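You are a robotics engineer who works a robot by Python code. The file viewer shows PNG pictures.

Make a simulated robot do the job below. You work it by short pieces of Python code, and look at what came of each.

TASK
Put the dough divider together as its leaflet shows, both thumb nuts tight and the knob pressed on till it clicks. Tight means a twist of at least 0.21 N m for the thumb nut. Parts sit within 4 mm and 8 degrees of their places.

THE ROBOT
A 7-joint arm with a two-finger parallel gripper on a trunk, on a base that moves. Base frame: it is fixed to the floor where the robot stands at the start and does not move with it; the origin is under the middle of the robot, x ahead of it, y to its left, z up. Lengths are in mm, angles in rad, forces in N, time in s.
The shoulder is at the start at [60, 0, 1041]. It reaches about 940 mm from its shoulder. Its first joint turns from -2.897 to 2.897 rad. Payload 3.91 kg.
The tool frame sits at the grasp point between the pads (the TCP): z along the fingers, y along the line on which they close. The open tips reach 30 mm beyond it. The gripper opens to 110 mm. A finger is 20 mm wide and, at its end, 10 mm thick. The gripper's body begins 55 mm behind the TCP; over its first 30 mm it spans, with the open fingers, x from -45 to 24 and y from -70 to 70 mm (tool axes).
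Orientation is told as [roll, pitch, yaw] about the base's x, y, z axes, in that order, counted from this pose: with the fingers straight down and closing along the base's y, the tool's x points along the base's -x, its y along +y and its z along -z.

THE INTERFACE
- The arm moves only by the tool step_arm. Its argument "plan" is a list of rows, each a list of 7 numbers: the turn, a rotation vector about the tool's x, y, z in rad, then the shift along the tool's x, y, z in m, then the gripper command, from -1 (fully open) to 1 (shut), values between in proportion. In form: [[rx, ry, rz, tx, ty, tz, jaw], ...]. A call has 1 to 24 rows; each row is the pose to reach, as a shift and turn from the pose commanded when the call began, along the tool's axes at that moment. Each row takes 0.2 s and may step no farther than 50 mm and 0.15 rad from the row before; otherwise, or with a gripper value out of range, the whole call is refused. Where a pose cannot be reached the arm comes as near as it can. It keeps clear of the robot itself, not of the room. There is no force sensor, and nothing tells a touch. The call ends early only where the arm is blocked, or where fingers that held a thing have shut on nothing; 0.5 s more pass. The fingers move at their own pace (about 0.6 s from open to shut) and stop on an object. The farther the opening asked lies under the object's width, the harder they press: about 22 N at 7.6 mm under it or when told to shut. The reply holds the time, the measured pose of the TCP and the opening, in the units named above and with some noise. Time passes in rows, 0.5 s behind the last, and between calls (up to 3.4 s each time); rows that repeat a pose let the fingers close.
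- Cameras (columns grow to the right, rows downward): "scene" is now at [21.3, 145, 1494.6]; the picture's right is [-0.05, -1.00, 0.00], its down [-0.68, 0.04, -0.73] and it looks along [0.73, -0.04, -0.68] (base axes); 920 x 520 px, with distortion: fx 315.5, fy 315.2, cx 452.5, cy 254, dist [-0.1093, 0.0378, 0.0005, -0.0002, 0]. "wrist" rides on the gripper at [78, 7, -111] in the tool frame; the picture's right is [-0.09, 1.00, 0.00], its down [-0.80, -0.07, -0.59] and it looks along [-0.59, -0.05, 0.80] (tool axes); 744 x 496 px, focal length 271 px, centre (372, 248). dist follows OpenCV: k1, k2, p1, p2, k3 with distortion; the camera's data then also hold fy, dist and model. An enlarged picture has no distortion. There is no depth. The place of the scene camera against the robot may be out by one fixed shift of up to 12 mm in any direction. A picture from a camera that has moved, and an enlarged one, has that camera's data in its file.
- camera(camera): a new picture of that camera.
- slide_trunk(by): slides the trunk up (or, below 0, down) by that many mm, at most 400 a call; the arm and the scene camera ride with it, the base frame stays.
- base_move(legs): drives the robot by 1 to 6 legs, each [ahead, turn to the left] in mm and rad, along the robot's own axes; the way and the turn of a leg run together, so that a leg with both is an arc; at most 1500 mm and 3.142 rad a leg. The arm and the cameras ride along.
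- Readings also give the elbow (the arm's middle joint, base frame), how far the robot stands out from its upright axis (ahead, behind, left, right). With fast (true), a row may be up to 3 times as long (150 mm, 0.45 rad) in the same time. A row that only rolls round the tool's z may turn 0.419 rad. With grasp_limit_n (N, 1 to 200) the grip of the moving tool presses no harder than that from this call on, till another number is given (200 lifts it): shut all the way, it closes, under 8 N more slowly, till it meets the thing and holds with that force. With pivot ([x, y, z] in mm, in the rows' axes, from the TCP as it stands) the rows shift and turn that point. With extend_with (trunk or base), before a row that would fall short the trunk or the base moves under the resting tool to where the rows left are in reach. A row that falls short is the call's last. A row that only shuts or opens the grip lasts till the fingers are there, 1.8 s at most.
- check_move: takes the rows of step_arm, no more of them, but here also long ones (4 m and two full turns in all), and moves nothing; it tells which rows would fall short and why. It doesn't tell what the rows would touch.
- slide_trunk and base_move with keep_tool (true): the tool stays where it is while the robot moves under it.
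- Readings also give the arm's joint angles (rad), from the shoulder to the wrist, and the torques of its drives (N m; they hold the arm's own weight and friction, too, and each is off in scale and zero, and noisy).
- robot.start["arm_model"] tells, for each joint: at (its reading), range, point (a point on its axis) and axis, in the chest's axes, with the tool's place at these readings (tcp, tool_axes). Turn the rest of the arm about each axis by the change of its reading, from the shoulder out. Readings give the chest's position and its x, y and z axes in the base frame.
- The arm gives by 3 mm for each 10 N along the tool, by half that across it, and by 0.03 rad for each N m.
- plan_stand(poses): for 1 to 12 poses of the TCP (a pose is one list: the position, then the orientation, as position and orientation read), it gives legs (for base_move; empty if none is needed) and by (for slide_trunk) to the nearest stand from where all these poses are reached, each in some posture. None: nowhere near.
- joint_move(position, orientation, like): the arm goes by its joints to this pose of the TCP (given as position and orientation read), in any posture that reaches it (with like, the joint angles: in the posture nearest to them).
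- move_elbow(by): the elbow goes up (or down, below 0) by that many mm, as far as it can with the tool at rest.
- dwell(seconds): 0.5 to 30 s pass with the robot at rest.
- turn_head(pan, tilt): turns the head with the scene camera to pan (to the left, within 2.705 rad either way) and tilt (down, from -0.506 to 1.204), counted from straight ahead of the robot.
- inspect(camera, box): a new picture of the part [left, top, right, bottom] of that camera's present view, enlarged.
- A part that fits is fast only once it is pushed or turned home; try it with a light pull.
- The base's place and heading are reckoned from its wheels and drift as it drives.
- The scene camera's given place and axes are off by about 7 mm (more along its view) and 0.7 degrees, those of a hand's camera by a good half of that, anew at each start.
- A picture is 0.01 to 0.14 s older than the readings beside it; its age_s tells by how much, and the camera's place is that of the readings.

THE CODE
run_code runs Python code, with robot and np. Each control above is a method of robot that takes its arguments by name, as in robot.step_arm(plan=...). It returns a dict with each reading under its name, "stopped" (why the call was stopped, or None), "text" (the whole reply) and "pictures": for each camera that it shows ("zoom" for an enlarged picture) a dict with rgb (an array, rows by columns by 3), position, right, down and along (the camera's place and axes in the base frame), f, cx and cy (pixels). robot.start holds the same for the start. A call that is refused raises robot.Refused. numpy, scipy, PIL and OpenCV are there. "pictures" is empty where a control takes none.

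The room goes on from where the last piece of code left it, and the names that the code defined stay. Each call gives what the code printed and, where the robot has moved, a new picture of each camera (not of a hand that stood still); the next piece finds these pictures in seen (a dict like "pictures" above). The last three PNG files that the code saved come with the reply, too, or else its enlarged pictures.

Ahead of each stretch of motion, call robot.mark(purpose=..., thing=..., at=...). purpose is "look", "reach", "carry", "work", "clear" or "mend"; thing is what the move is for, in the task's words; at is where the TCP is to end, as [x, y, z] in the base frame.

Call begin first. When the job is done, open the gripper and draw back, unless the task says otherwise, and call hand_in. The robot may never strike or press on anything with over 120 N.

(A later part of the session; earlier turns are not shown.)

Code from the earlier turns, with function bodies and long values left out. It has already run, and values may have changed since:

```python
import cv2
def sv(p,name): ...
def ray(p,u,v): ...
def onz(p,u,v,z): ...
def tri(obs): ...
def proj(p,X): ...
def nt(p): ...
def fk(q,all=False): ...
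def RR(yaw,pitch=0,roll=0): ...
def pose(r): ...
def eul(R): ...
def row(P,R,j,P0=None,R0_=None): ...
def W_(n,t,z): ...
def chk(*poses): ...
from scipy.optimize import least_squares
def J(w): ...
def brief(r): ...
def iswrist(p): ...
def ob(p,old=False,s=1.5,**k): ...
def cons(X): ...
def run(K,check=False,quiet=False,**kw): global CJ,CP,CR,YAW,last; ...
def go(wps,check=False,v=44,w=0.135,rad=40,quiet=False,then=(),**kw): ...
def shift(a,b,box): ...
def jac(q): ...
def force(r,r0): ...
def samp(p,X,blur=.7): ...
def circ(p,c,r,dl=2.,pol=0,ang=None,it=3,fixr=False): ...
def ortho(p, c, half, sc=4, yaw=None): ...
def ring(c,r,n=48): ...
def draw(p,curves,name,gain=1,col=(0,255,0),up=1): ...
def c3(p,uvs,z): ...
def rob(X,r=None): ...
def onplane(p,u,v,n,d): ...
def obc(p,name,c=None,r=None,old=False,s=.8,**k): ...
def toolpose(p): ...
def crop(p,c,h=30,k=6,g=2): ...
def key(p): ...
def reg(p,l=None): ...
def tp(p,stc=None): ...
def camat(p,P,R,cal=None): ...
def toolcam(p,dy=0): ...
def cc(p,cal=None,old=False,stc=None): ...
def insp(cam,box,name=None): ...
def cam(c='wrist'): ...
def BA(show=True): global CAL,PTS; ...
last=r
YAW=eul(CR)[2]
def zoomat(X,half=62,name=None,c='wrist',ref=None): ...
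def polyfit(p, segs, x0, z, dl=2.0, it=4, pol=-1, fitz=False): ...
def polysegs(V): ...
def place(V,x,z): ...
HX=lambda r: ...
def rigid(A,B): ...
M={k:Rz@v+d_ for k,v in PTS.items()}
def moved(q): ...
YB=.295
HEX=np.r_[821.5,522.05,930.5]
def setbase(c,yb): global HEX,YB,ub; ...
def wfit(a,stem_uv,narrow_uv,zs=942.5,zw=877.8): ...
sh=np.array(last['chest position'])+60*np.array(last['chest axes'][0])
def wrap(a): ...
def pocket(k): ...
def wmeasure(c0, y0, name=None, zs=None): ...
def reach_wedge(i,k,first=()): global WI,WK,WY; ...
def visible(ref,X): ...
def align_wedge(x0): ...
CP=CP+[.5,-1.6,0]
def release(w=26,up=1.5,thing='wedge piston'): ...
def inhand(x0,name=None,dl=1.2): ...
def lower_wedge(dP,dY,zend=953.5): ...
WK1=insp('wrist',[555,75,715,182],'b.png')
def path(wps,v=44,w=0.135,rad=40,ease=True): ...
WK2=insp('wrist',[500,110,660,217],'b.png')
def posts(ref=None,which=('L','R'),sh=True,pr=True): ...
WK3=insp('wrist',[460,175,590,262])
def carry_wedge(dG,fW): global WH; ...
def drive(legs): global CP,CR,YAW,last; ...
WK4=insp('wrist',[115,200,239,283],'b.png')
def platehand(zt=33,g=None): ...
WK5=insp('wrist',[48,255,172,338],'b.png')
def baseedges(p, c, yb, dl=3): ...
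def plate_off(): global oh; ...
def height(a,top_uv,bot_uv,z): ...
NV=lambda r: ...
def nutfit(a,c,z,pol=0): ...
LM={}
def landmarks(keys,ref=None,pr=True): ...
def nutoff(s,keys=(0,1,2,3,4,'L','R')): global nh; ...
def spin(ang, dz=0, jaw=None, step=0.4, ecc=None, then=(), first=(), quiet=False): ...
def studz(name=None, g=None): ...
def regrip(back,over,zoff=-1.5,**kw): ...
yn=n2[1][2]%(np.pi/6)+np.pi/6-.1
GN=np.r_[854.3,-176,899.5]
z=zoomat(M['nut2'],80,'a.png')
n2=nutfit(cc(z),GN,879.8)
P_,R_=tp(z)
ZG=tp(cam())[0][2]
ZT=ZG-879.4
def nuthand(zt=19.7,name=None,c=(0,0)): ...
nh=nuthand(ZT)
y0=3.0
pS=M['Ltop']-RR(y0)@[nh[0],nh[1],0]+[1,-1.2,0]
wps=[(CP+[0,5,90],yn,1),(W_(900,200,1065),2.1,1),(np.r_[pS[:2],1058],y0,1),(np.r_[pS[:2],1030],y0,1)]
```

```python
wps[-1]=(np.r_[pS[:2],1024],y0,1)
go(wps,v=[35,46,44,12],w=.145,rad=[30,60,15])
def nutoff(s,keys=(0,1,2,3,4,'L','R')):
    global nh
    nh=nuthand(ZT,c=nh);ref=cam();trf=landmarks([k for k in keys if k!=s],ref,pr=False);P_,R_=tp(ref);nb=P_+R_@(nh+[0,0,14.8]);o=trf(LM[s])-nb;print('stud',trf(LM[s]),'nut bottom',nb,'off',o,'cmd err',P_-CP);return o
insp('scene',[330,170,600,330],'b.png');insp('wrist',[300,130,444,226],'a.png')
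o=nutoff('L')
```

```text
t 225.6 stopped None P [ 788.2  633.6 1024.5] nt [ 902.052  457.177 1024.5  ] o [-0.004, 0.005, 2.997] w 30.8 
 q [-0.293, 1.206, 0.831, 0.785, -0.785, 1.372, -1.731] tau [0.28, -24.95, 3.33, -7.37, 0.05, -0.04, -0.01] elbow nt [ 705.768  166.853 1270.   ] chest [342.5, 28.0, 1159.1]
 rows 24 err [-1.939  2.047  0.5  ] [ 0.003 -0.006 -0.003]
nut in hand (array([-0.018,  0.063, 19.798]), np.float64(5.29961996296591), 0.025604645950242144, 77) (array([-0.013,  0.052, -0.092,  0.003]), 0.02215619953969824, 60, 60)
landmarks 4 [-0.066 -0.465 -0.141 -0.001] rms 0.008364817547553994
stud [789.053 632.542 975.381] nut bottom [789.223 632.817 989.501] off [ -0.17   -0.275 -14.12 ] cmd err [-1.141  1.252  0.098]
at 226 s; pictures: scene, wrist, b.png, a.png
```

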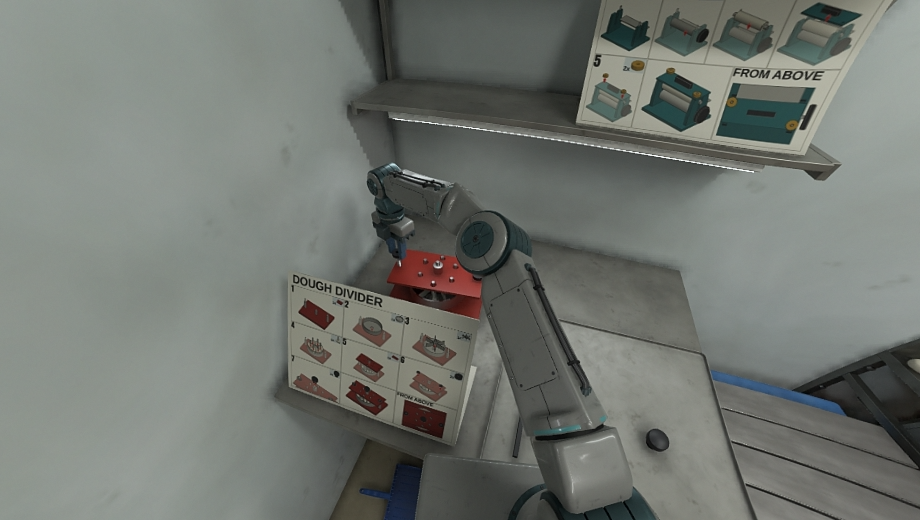

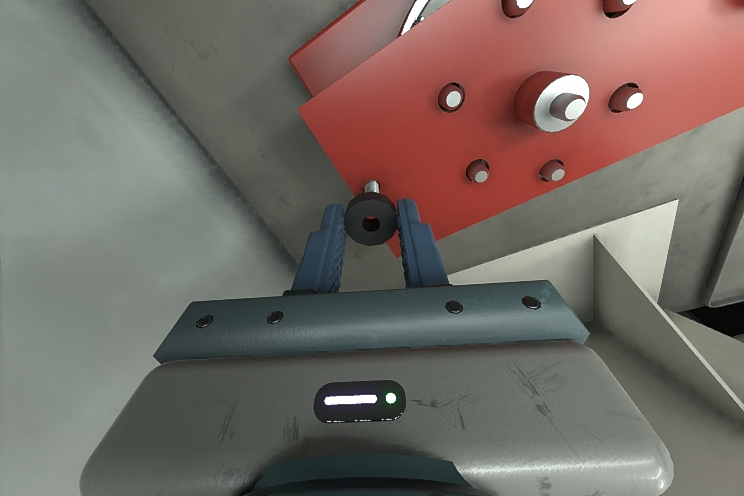

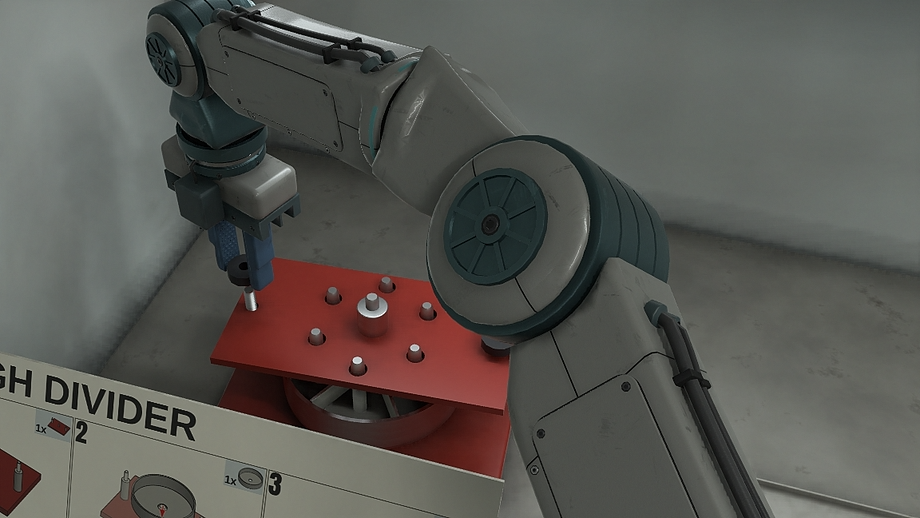

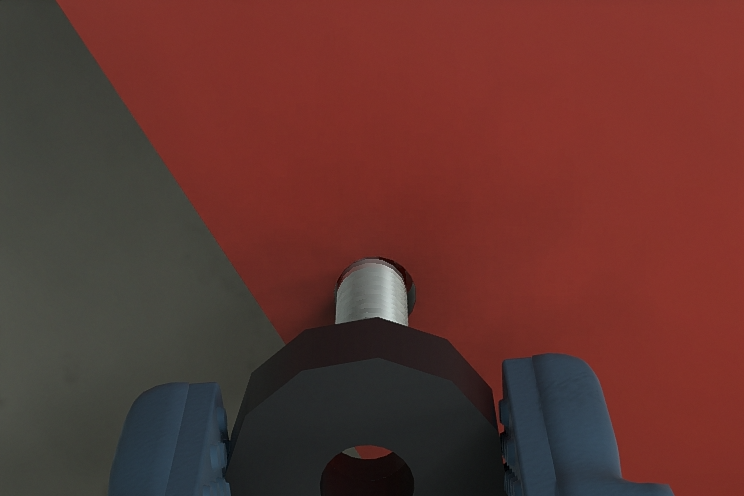

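```python
go([(CP+[0,-.1,-12.3],YAW,1)],v=4)
o=nutoff('L');RF=last
assert np.linalg.norm(o[:2])<1.6
c=CP+np.r_[o[:2]*.6,0]
go([(c-[0,0,1],YAW,1),(c-[0,0,7],YAW,1),(np.r_[c[:2],989.5],YAW,1)],v=[.8,2,3.5],rad=.3)
OVER=2.5;OVER=studz('a.png');print(force(last,RF))
```

```text
t 226.8 stopped None P [ 788.7  633.9 1011.6] nt [ 902.603  457.368 1011.6  ] o [-0.002, 0.005, 2.997] w 30.8 
 q [-0.291, 1.216, 0.824, 0.798, -0.787, 1.351, -1.728] tau [0.4, -24.69, 3.18, -7.83, -0.02, 0.02, -0.05] elbow nt [ 709.872  165.476 1263.2  ] chest [342.5, 28.2, 1159.1]
 rows 5 err [-1.439  2.447 -0.1  ] [ 0.001 -0.005 -0.003]
nut in hand (array([-0.019,  0.063, 19.798]), np.float64(5.2988754069378405), 0.021277577469418496, 77) (array([-0.012,  0.046,  0.43 ,  0.004]), 0.023624999967673567, 60, 60)
landmarks 4 [-0.182 -0.966 -0.166 -0.001] rms 0.008132949790700979
stud [788.946 632.042 975.357] nut bottom [788.977 632.22  977.437] off [-0.031 -0.179 -2.08 ] cmd err [-1.351  0.772  0.334]
t 229.0 stopped None P [788.9 631.7 993. ] nt [902.344 455.174 993.   ] o [-0.002, 0.005, 2.997] w 30.8 
 q [-0.281, 1.251, 0.853, 0.806, -0.831, 1.333, -1.712] tau [-0.04, -21.91, 2.62, -5.49, -0.01, -0.05, 0.03] elbow nt [ 715.239  166.694 1253.3  ] chest [342.2, 27.8, 1159.1]
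 rows 11 err [-1.221  0.354  3.5  ] [ 0.001 -0.005 -0.003]
nut (array([-0.059,  0.037, -0.098,  0.043]), 0.018572749658493252, 60, 60) stud (array([-0.051,  0.03 , 17.435]), np.float64(4.006300795783605), 0.026173297036927945, 90) 
 stud over nut top 2.49 nut top in tool 19.9 phase 0.426 tau7 0.03
[-2.06  -1.572 -3.85 ]
at 229 s; pictures: scene, wrist, a.png
```

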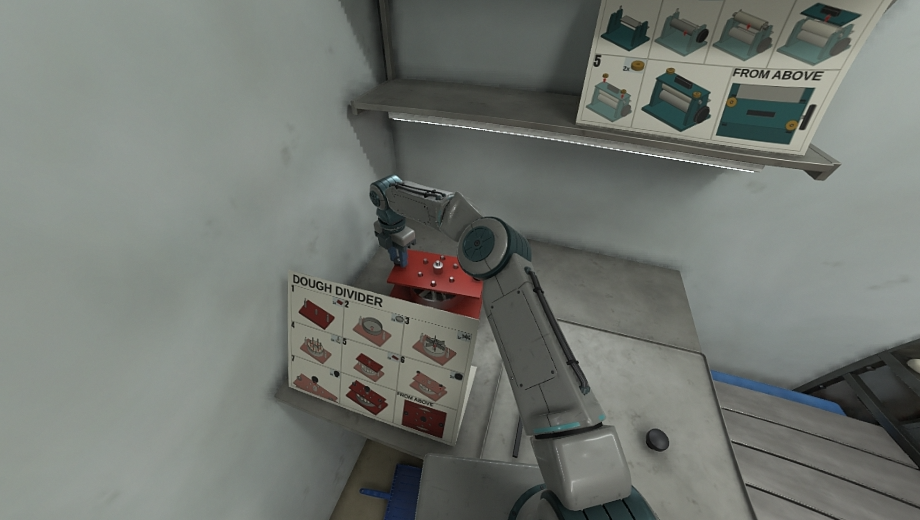

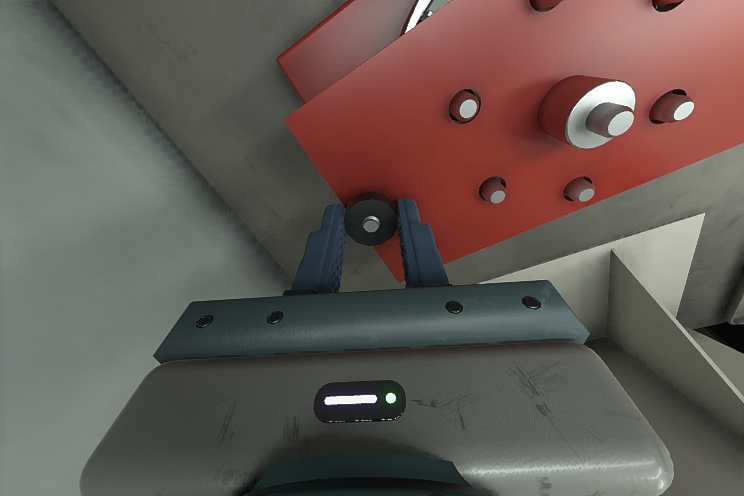

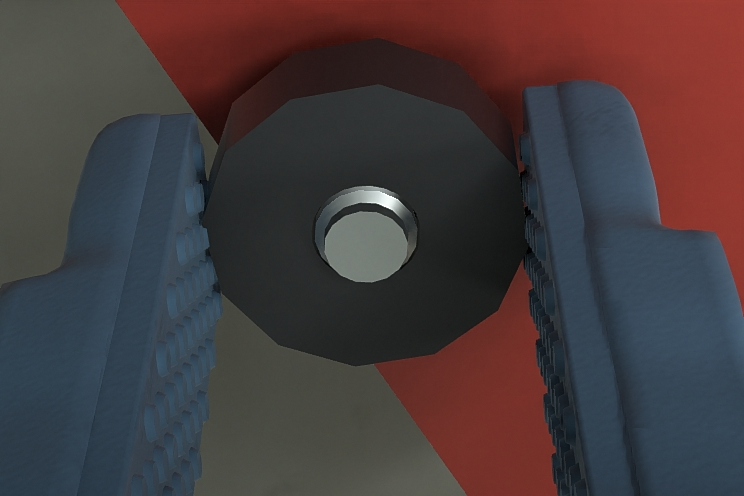

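```python
robot.mark(purpose='work',thing='second thumb nut: screw it down',at=list(np.r_[M['Ltop'][:2],988]))
AXC=CP[:2].copy()
spin(4.9,0,step=.36);OVER=studz(None,OVER+1.17)
assert OVER>3.4 and last['elbow'][2]>1230
regrip(4.974,OVER,-1.);OVER=studz()
```

```text
t 232.3 stopped None P [788.7 633.2 992. ] nt [902.458 456.683 992.   ] o [-0.002, -0.004, -1.901] w 30.8 
 q [-0.546, 1.134, 0.059, 0.798, -0.056, 1.213, 2.901] tau [-0.55, -22.66, 0.15, -9.81, 0.26, -0.03, 0.01] elbow nt [ 660.598  212.873 1284.4  ] chest [342.4, 27.9, 1159.0]
 rows 14 err [-1.421  1.854  2.5  ] [-0.003  0.003 -0.001]
nut (array([-0.526, -0.009, -0.104,  0.099]), 0.013826853403344455, 59, 60) stud (array([-0.555, -0.006, 17.021]), np.float64(4.028261756224094), 0.024517077363077622, 90) 
 stud over nut top 3.70 nut top in tool 20.7 phase 0.420 tau7 0.01
t 236.6 stopped None P [788.6 633.2 990.5] nt [902.36  456.703 990.5  ] o [0.002, 0.0, 3.078] w 30.8 
 q [-0.281, 1.255, 0.853, 0.801, -0.827, 1.339, -1.794] tau [1.16, -25.56, 3.1, -7.93, -0.31, 0.34, -0.04] elbow nt [ 714.358  164.938 1249.2  ] chest [343.6, 28.0, 1158.1]
 rows 17 err [-1.521  1.854 -0.096] [-0.002  0.     0.004]
nut (array([0.556, 0.048, 0.155, 0.012]), 0.01824762383380496, 60, 60) stud (array([ 0.547,  0.068, 15.021]), np.float64(3.9999533664990086), 0.026579661004441535, 90) 
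 stud over nut top 3.72 nut top in tool 18.7 phase 0.155 tau7 -0.04
at 237 s; pictures: scene, wrist, 569_zoom.png, 571_zoom.png
```

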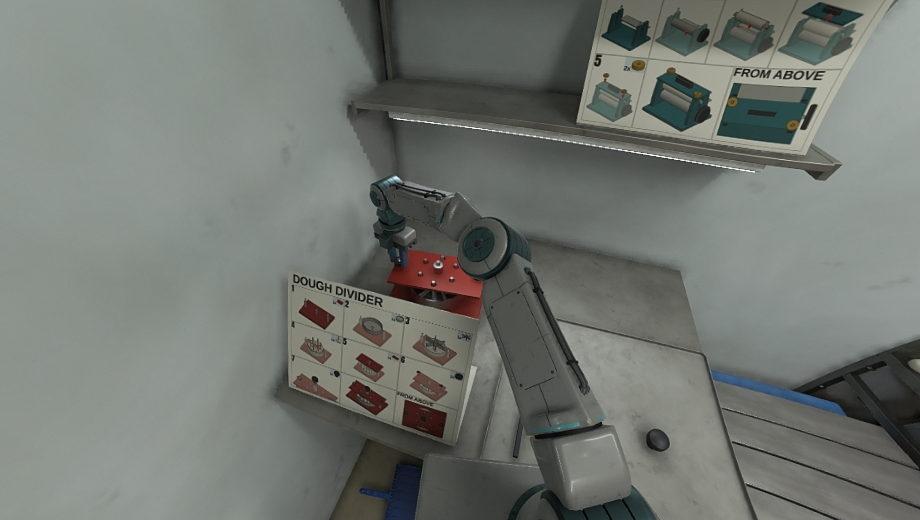

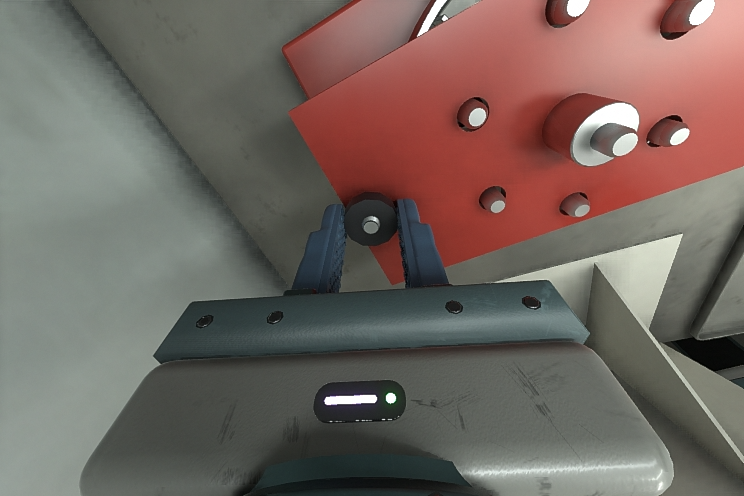

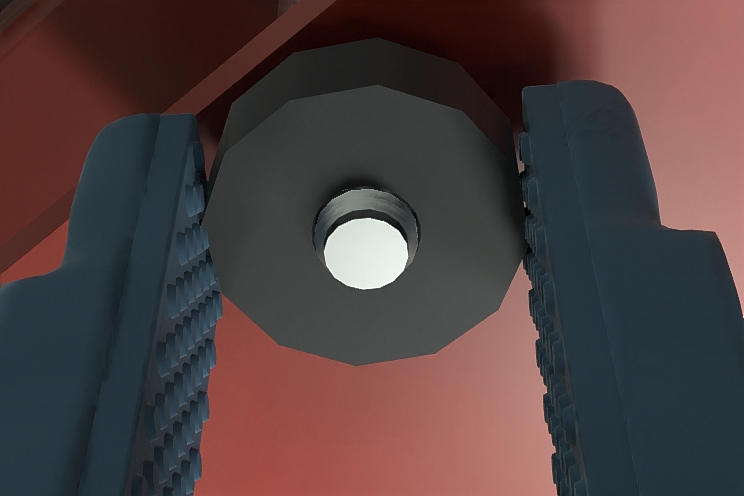

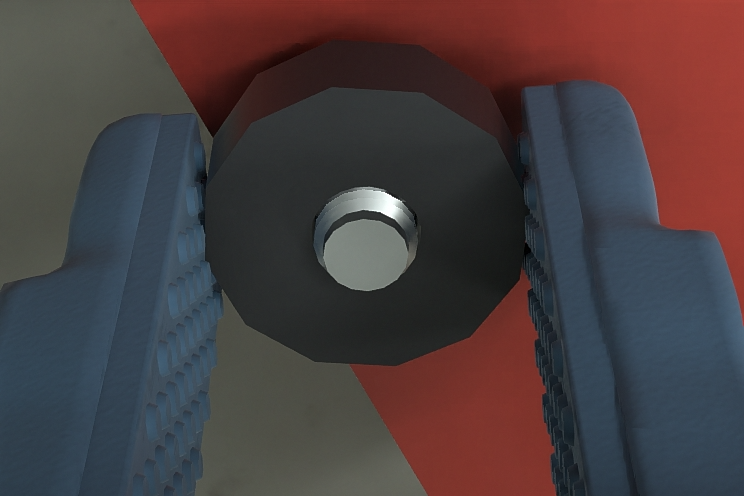

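```python
spin(4.924,-1.3,step=.38);OVER=studz(None,OVER+1.17)
regrip(4.974,OVER,-1.);OVER=studz()
spin(4.974,-1.3,step=.385);OVER=studz(None,OVER+1.18)
regrip(4.712,OVER,-1.);OVER=studz('a.png')
```

```text
t 239.8 stopped None P [788.8 632.7 989.9] nt [902.453 456.173 989.9  ] o [0.0, 0.0, -1.849] w 30.8 
 q [-0.536, 1.134, 0.089, 0.805, -0.086, 1.208, 2.861] tau [-0.28, -28.11, 0.38, -12.99, 0.26, -0.36, 0.03] elbow nt [ 663.924  212.171 1283.1  ] chest [343.7, 27.7, 1158.3]
 rows 13 err [-1.321  1.354  0.604] [0.    0.    0.001]
nut (array([ 0.685,  0.05 ,  0.16 , -0.009]), 0.01582689336593821, 59, 60) stud (array([ 0.699,  0.061, 13.68 ]), np.float64(3.99691936063724), 0.026051555027308382, 90) 
 stud over nut top 4.87 nut top in tool 18.5 phase 0.160 tau7 0.03
t 244.3 stopped None P [789.2 633.4 991.3] nt [902.989 456.775 991.3  ] o [0.003, 0.001, 3.125] w 29.2 
 q [-0.272, 1.267, 0.894, 0.799, -0.867, 1.349, -1.834] tau [0.37, -24.37, 3.51, -6.31, 0.01, -0.09, 0.0] elbow nt [ 712.41   162.487 1250.2  ] chest [343.6, 27.6, 1158.4]
 rows 17 err [-0.921  2.054  1.865] [-0.003 -0.001  0.001]
nut (array([-0.385,  0.038,  0.418,  0.02 ]), 0.015426660103272375, 59, 60) stud (array([-0.395,  0.056, 15.018]), np.float64(4.008267381380315), 0.026022904607816866, 90) 
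 stud over nut top 4.88 nut top in tool 19.9 phase 0.418 tau7 0.0
t 247.3 stopped None P [789.2 633.2 990.2] nt [902.947 456.579 990.2  ] o [0.0, 0.004, -1.849] w 28.9 
 q [-0.539, 1.134, 0.079, 0.806, -0.073, 1.199, 2.859] tau [-0.6, -23.47, 0.18, -8.9, 0.22, -0.16, 0.02] elbow nt [ 663.708  212.114 1287.8  ] chest [342.6, 28.4, 1158.3]
 rows 13 err [-0.921  1.854  2.065] [ 0.004 -0.001  0.001]
nut (array([-1.082, -0.037, -0.11 ,  0.187]), 0.024909891789404726, 58, 60) stud (array([-1.072, -0.022, 14.98 ]), np.float64(4.047914854187716), 0.025886533994185612, 90) 
 stud over nut top 6.05 nut top in tool 21.0 phase 0.413 tau7 0.02
t 251.8 stopped None P [788.1 633.8 989.4] nt [901.995 457.394 989.4  ] o [-0.002, -0.001, 2.863] w 28.9 
 q [-0.293, 1.244, 0.81, 0.805, -0.785, 1.321, -1.59] tau [-0.03, -24.2, 3.07, -8.03, -0.07, -0.07, 0.01] elbow nt [ 715.368  167.791 1257.6  ] chest [342.6, 28.6, 1158.1]
 rows 16 err [-2.021  2.454  1.146] [0.002 0.    0.001]
nut (array([0.802, 0.037, 0.414, 0.047]), 0.02011401522022528, 60, 60) stud (array([ 0.798,  0.047, 14.344]), np.float64(4.006184532477395), 0.02626847696120671, 90) 
 stud over nut top 6.05 nut top in tool 20.4 phase 0.414 tau7 0.01
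at 252 s; pictures: scene, wrist, a.png
```

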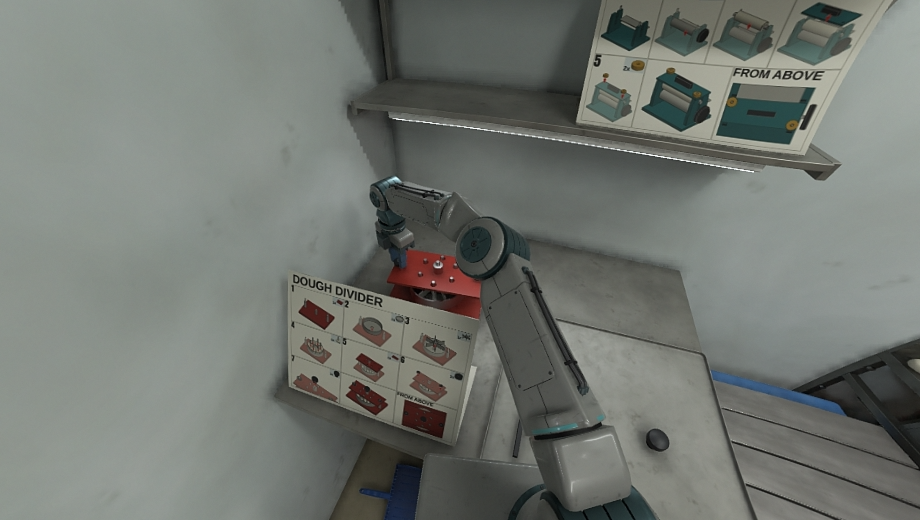

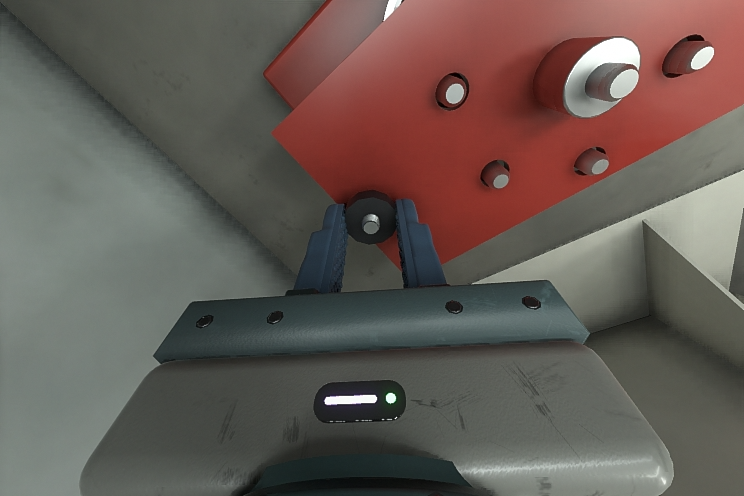

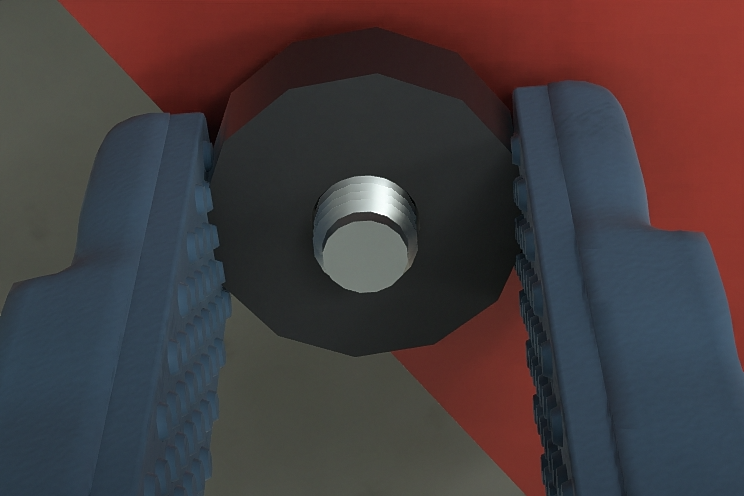

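```python
spin(3.95,-1.,step=.36);OVER=studz(None,OVER+.93)
for i in range(6):
    t7=last['joint torques'][6]
    if t7>=.31 or YAW<-1.85 or last['width']>29.8: break
    spin(min(.2 if t7<.18 else .09,YAW+1.93),0,step=.05);OVER=studz()
print(YAW)
```

```text
t 254.5 stopped None P [788.7 632.4 988.1] nt [902.293 455.9   988.1  ] o [0.003, -0.003, -1.092] w 28.9 
 q [-0.483, 1.141, 0.23, 0.81, -0.23, 1.208, 2.164] tau [-1.37, -24.82, 1.36, -10.55, 0.41, -0.87, -0.01] elbow nt [ 674.005  204.728 1283.9  ] chest [342.6, 28.3, 1158.0]
 rows 11 err [-1.421  1.054  0.846] [-0.001 -0.004 -0.004]
nut (array([ 1.083,  0.077, -0.116, -0.034]), 0.024813239532887048, 60, 60) stud (array([ 1.055,  0.11 , 12.878]), np.float64(3.993731307629965), 0.022581008322901885, 90) 
 stud over nut top 7.03 nut top in tool 19.9 phase 0.408 tau7 -0.01
t 255.6 stopped None P [788.5 632.3 988.1] nt [902.077 455.843 988.1  ] o [0.006, -0.005, -1.285] w 28.9 
 q [-0.497, 1.138, 0.192, 0.812, -0.192, 1.203, 2.342] tau [-1.17, -24.51, 1.05, -11.16, 0.43, -0.49, 0.08] elbow nt [ 670.7   207.47 1283.9 ] chest [342.6, 28.3, 1158.0]
 rows 4 err [-1.621  0.954  0.846] [-0.003 -0.007  0.003]
nut (array([ 1.048,  0.085, -0.117, -0.027]), 0.024989073084047856, 60, 60) stud (array([ 1.042,  0.128, 12.88 ]), np.float64(3.9976030966671185), 0.017098044855087924, 90) 
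 stud over nut top 7.04 nut top in tool 19.9 phase 0.406 tau7 0.08
t 256.7 stopped None P [788.4 632.5 988.1] nt [902.02 456.06 988.1 ] o [0.002, -0.001, -1.475] w 28.9 
 q [-0.511, 1.136, 0.155, 0.81, -0.154, 1.204, 2.519] tau [-1.53, -24.09, 1.14, -10.91, 0.75, -0.21, 0.21] elbow nt [ 668.243  206.967 1283.6  ] chest [342.8, 28.3, 1158.0]
 rows 4 err [-1.721  1.154  0.846] [-0.001 -0.002  0.013]
nut (array([ 1.092,  0.114, -0.136, -0.065]), 0.022999543997021123, 60, 60) stud (array([ 1.105,  0.152, 12.485]), np.float64(3.9858138757234203), 0.025458028447127745, 90) 
 stud over nut top 7.02 nut top in tool 19.5 phase 0.388 tau7 0.21
t 257.4 stopped None P [788.3 632.7 988. ] nt [901.964 456.276 988.   ] o [0.004, 0.0, -1.562] w 28.9 
 q [-0.518, 1.133, 0.136, 0.813, -0.138, 1.201, 2.599] tau [-1.0, -23.98, 0.72, -9.32, 0.65, 0.61, 0.3] elbow nt [ 667.924  208.362 1286.4  ] chest [343.0, 28.7, 1158.0]
 rows 2 err [-1.821  1.354  0.746] [ 0.    -0.004  0.016]
nut (array([ 0.541,  0.072, -0.148,  0.013]), 0.023333799676594835, 60, 60) stud (array([ 0.516,  0.119, 13.154]), np.float64(4.012687277024952), 0.013357280411762762, 90) 
 stud over nut top 7.06 nut top in tool 20.2 phase 0.375 tau7 0.3
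t 258.1 stopped None P [788.3 632.9 988. ] nt [902.005 456.472 988.   ] o [0.005, 0.003, -1.649] w 29.3 
 q [-0.524, 1.134, 0.12, 0.812, -0.12, 1.199, 2.679] tau [-0.73, -24.41, 0.9, -10.47, 0.72, -0.26, 0.22] elbow nt [ 664.186  210.991 1285.2  ] chest [342.7, 28.4, 1158.0]
 rows 2 err [-1.821  1.554  0.746] [ 0.003 -0.005  0.019]
nut (array([ 0.462,  0.107, -0.165, -0.012]), 0.024760172822711164, 60, 60) stud (array([ 0.476,  0.156, 12.869]), np.float64(4.002314004165688), 0.02342532863432112, 90) 
 stud over nut top 7.04 nut top in tool 19.9 phase 0.358 tau7 0.22
t 258.9 stopped None P [789.7 633.8 988.5] nt [903.561 457.063 988.5  ] o [0.007, 0.0, -1.746] w 30.1 
 q [-0.534, 1.134, 0.099, 0.808, -0.103, 1.197, 2.768] tau [-0.9, -23.79, 0.53, -9.9, 0.54, 0.63, 0.27] elbow nt [ 668.94   211.725 1287.   ] chest [342.9, 28.7, 1158.0]
 rows 2 err [-0.421  2.454  1.246] [-0.001 -0.007  0.012]
nut (array([-0.826,  0.091, -0.264,  0.027]), 0.025421097114342952, 60, 60) stud (array([-0.804,  0.147, 13.014]), np.float64(4.009199021907009), 0.024499371273719595, 90) 
 stud over nut top 7.00 nut top in tool 20.0 phase 0.260 tau7 0.27
-1.7580000000000011
at 259 s; pictures: scene, wrist, 589_zoom.png, 591_zoom.png, 593_zoom.png
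```

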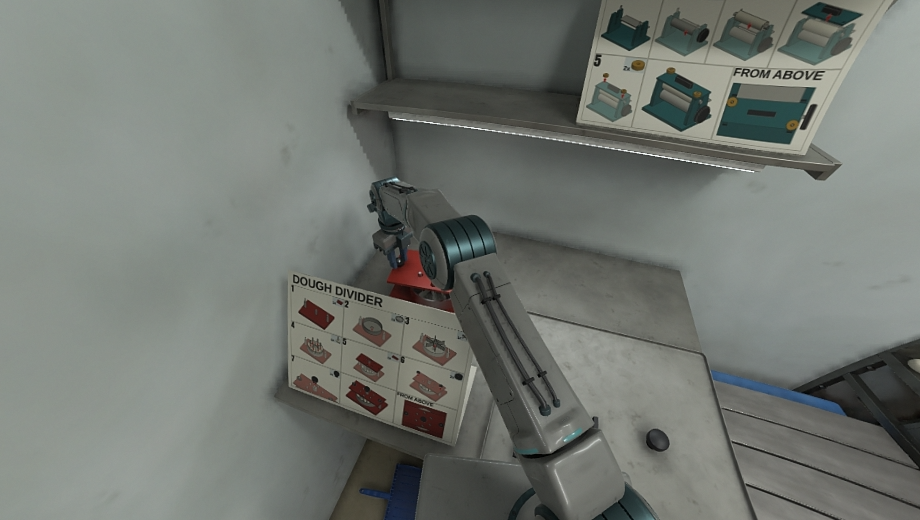

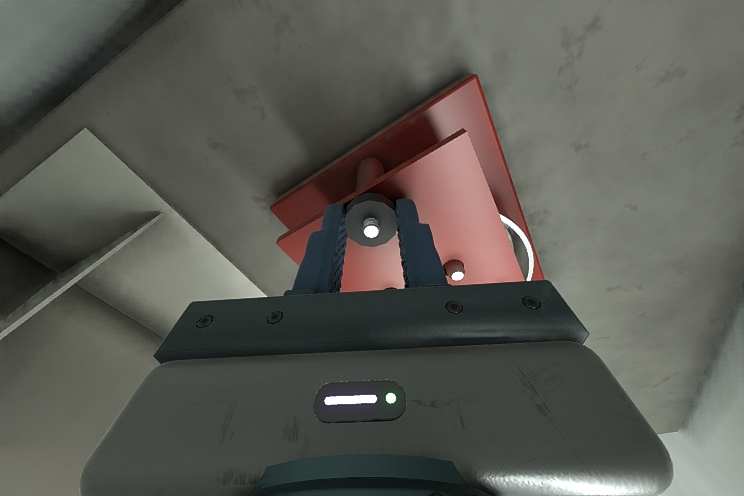

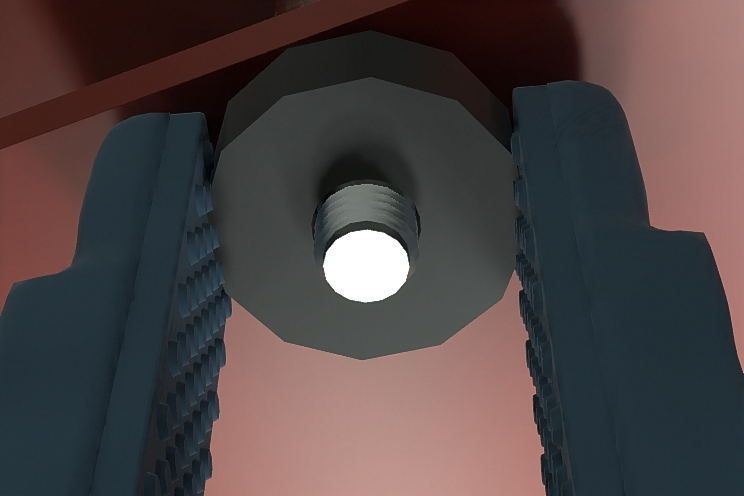

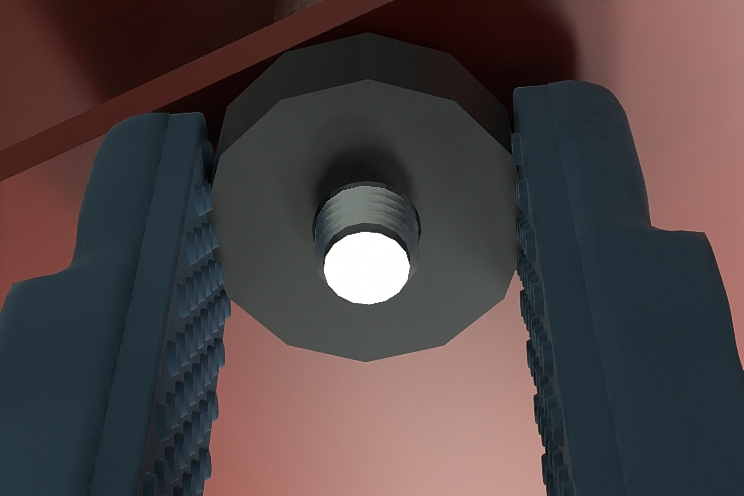

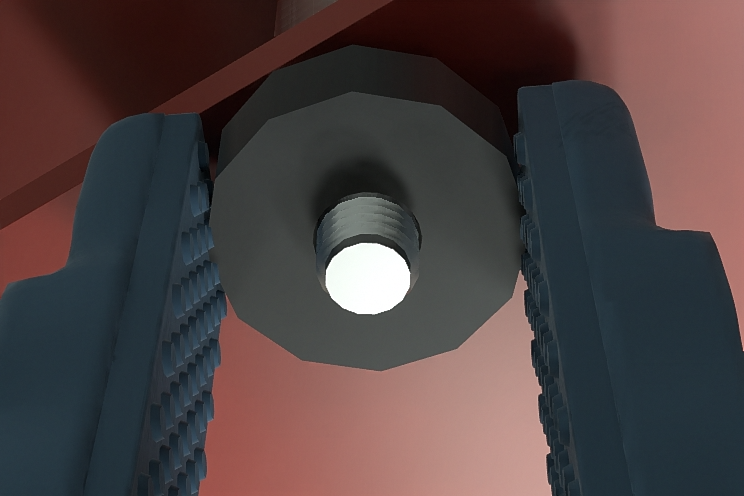

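```python
def hull(p,thr=None):
    g=cv2.GaussianBlur(p['rgb'],(0,0),1).astype(float);bg=np.median(np.r_[g[:10].reshape(-1,3),g[-10:].reshape(-1,3)],0)
    m=((g.mean(2)<bg.mean()*.42)|((g[...,2]-g[...,0]>(bg[2]-bg[0])+7)&(g.mean(2)<bg.mean()*.95))).astype(np.uint8)
    m=cv2.morphologyEx(m,cv2.MORPH_OPEN,np.ones((3,3)));n,l,st,_=cv2.connectedComponentsWithStats(m);k=1+st[1:,4].argmax()
    return cv2.convexHull(np.argwhere(l==k)[:,::-1].astype(np.int32))[:,0].astype(float)
DIRS=np.stack([np.cos(np.linspace(0,2*np.pi,72,endpoint=False)),np.sin(np.linspace(0,2*np.pi,72,endpoint=False))],1)
def knobrings(c,g): rn,rh,z1,z2,z3=g;c=np.array(c);return [ring(c,rn),ring(c+[0,0,z1],rh),ring(c+[0,0,z2],rh),ring(c+[0,0,z3],8)]
KP=[WK1,WK2,WK3,WK4,WK5];KH=[(hull(p)@DIRS.T).max(0) for p in KP]
def f(x):
    r=[]
    for i,(p,h) in enumerate(zip(KP,KH)):
        r.append(((proj(cc(p),np.vstack(knobrings(x[:3]+x[8+3*i:11+3*i],x[3:8])))@DIRS.T).max(0)-h)/2)
    return np.concatenate(r+[x[8:]/.6])
s=least_squares(f,np.r_[700,-105,865.6,12,22,20,32,35,np.zeros(15)],loss='soft_l1');print(s.x[:8],np.median(abs(s.fun)),s.x[8:].round(1))
KC=s.x[:3];KG=s.x[3:8];print(nt(KC),np.linalg.norm((KC-sh)[:2]))
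draw(cc(WK5),knobrings(KC+s.x[20:23],KG),'a.png',2);draw(cc(WK1),knobrings(KC+s.x[8:11],KG),'b.png',2)
```

```text
[ 679.046 -104.608  862.711   11.73    20.57    22.166   35.295    4.412] 0.7290987362493979 [ 0.7 -0.1 -0.5  0.7  1.   0.  -5.  -0.3  4.8 -0.8  0.4  0.3  0.2 -0.8 -1. ]
[ 642.808 -242.579  862.711] 320.0119033983136
at 259 s; pictures: a.png, b.png
```

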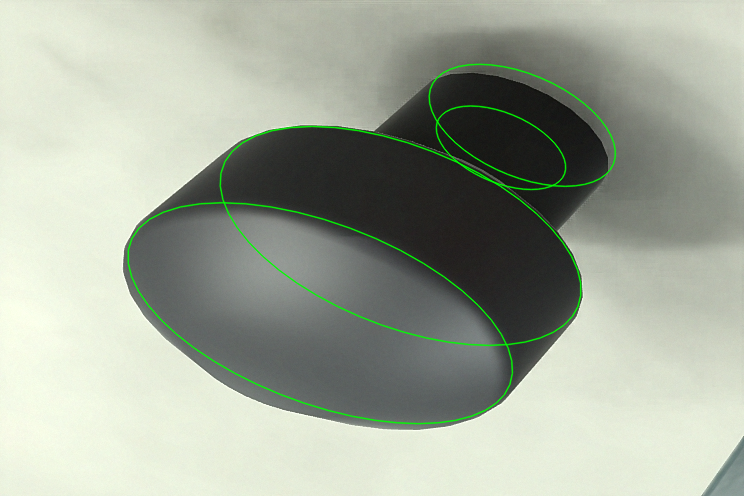

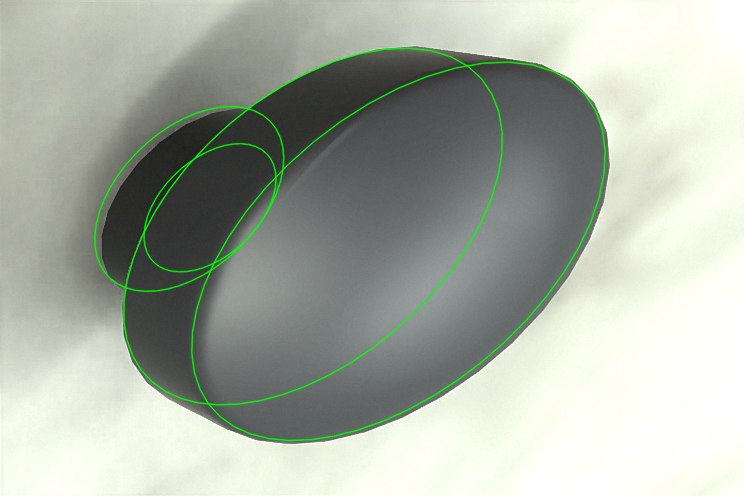

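```python
release(46,1,'second thumb nut')
GK=np.r_[679.3,-104.8,910];yk=0.
robot.mark(purpose='reach',thing='knob',at=list(GK))
wps=[(np.r_[CP[:2],1050],YAW,J(46)),(W_(870,20,1045),-.7,J(58)),(GK+[0,0,85],yk,J(58)),(GK+[0,0,28],yk,J(58))]
go(wps,check=True,v=[30,48,48,20],rad=[15,100,25])
go(wps,v=[30,48,48,20],rad=[15,100,25])
WK7=insp('wrist',[300,150,444,246],'a.png');P_,R_=tp(WK7)
a=cc(WK7);k1=circ(a,np.r_[GK[:2],898],21,dl=3,pol=1,ang=np.arange(-75,76,3),it=5);k2=circ(a,np.r_[GK[:2],885],21,dl=3,pol=1,ang=np.arange(105,256,3),it=5);print(k1,k2,P_,P_-CP)
draw(a,[ring(k1[0],k1[1]),ring(k2[0],k2[1])],'a.png',1.5)
insp('scene',[370,220,510,300],'b.png')
```

```text
23 every row is in reach
t 264.7 stopped None P [ 676.7 -104.7  937.2] nt [ 640.493 -242.184  937.2  ] o [0.001, -0.002, -0.002] w 59.0 
 q [1.133, 0.492, 0.234, 2.449, -0.485, 0.237, -0.04] tau [-0.31, -13.08, 0.3, -2.94, -0.04, 0.07, 0.02] elbow nt [ 535.42  -196.706 1475.9  ] chest [342.7, 28.3, 1157.8]
 rows 23 err [-2.6  0.1 -0.8] [ 0.001 -0.002 -0.002]
(array([ 679.951, -103.971,  898.   ]), np.float64(20.582544598866626), 0.026798226633225397, 51) (array([ 680.075, -103.996,  885.   ]), np.float64(20.913196567602487), 0.025360162078300164, 51) [ 677.331 -105.366  937.908] [-1.969 -0.566 -0.092]
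at 265 s; pictures: scene, wrist, a.png, b.png
```

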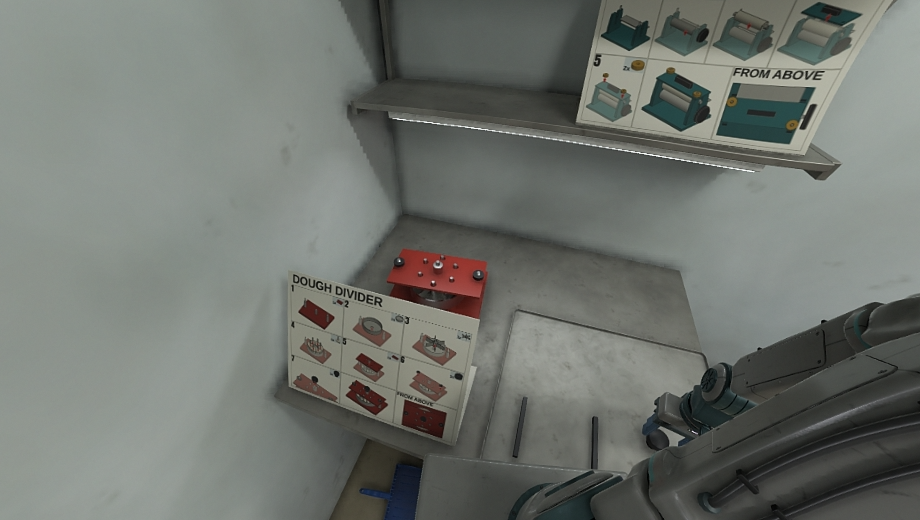

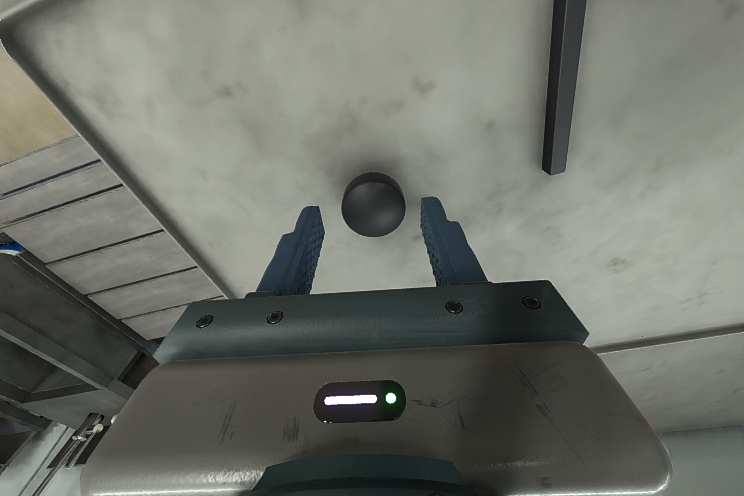

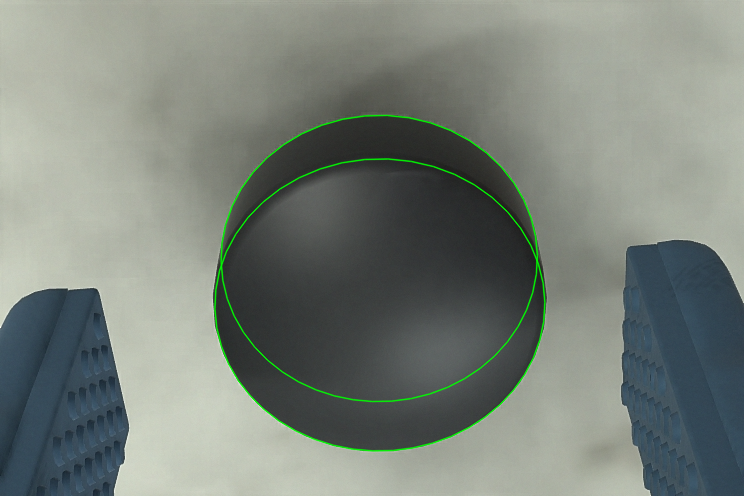

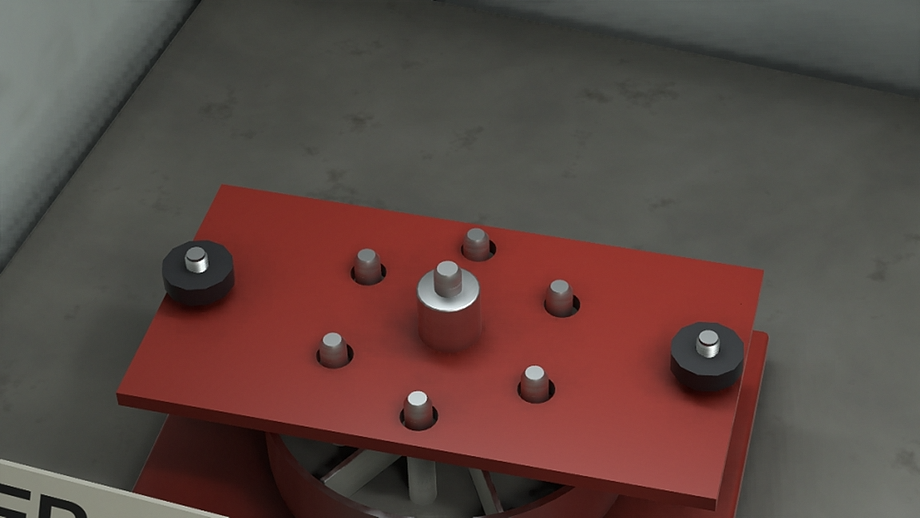

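```python
SF=insp('scene',[370,220,510,300])
go([(CP+[2.1,1.,-28],yk,J(56))],v=9,then=[1,1])
ZK=tp(cam())[0][2];print(ZK)
def knobhand(name=None,c=(0,0)):
    z=insp('wrist',[300,170,444,266]);a=toolcam(z)
    k1=circ(a,[c[0],c[1],ZK-898],20.58,dl=2,pol=0,ang=np.arange(125,236,3),it=4,fixr=True);k2=circ(a,[c[0],c[1],ZK-885],20.91,dl=2,pol=0,ang=np.arange(-55,56,3),it=4,fixr=True)
    if name: draw(a,[ring(k1[0],k1[1]),ring(k2[0],k2[1])],name,1.5)
    print('knob in hand',k1,k2);return (k1[0]+k2[0])/2
kh=knobhand('c.png')
pK=HEX-RR(YB)@[kh[0],kh[1],0]+[1.,-1.,0]
robot.mark(purpose='carry',thing='knob',at=list(np.r_[pK[:2],1025]))
wps=[(CP+[3,0,70],yk,1),(W_(870,100,1060),.2,1),(np.r_[pK[:2],1062],YB,1),(np.r_[pK[:2],1043],YB,1)]
go(wps,v=[35,46,40,7],rad=[25,80,12])
def knoboff(name=None):
    global kh
    kh=knobhand(name,kh);ref=cam();trf=landmarks([0,1,2,3,4,'L','R'],ref,pr=False);P_,R_=tp(ref);kb=P_+R_@np.r_[kh[:2],ZK-865]
    c=trf(np.r_[(LM['L']+LM['R'])[:2]/2,953.5]);offs=[]
    for k in (2,3,4):
        a=YB+k*np.pi/3;p=c+52*np.array([np.cos(a),np.sin(a),0]);d=cc(ref)['position']-p;am=np.degrees(np.arctan2(d[1],d[0]))
        s=circ(cc(zoomat(p,ref=ref)),p,8.07,dl=1.2,pol=1,ang=np.arange(am-110,am+111,4),it=4);print(k,(s[0]-p)[:2],s[1:]);offs.append(s[0]-p)
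    pin=c+np.median(offs,0)+[0,0,38];print('pin',pin,'knob bottom',kb,'off',pin-kb,'cmd err',P_-CP);return pin-kb
o=knoboff('a.png');insp('scene',[395,220,485,271],'b.png')
```

```text
t 267.1 stopped None P [ 682.6 -103.2  909.8] nt [ 646.576 -241.935  909.8  ] o [0.0, -0.003, -0.002] w 40.1 
 q [1.031, 0.576, 0.138, 2.433, -0.518, 0.152, 0.007] tau [-0.07, -13.52, -0.06, -2.19, -0.03, -0.01, 0.01] elbow nt [ 564.654 -204.92  1456.3  ] chest [342.7, 28.3, 1157.8]
 rows 7 err [ 1.2  0.6 -0.2] [-0.    -0.003 -0.002]
910.8273767940238
knob in hand (array([ 1.232,  0.004, 12.827]), 20.58, 0.026192203268099234, 37) (array([ 1.375, -0.035, 25.827]), 20.91, 0.026996363533218215, 37)
t 271.8 stopped None P [ 824.3  523.5 1044. ] nt [ 914.637  341.996 1044.   ] o [0.003, 0.003, 0.294] w 40.1 
 q [-0.136, 0.909, 0.539, 1.215, -0.459, 1.134, 0.808] tau [-0.12, -21.51, 2.35, -9.45, -0.02, -0.08, 0.01] elbow nt [ 696.517   93.482 1366.4  ] chest [342.7, 28.7, 1157.8]
 rows 21 err [-0.642  1.405  1.   ] [ 0.002  0.004 -0.002]
knob in hand (array([ 1.229, -0.006, 12.827]), 20.58, 0.02897878508916918, 37) (array([ 1.401, -0.01 , 25.827]), 20.91, 0.026070910776972767, 37)
landmarks 5 [-0.213 -0.479  0.227 -0.001] rms 0.021389578141834627
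2 [ 0.456 -0.58 ] (np.float64(8.176573381579265), 0.026922611795763274, 56)
3 [-0.34  -0.519] (np.float64(7.756840370350191), 0.08163783503266764, 37)
4 [ 0.171 -0.622] (np.float64(8.167562771861544), 0.026752587396686955, 56)
pin [822.567 521.919 991.727] knob bottom [823.117 522.839 998.074] off [-0.551 -0.92  -6.347] cmd err [-0.36   1.019  0.896]
at 272 s; pictures: scene, wrist, c.png, a.png, b.png
```

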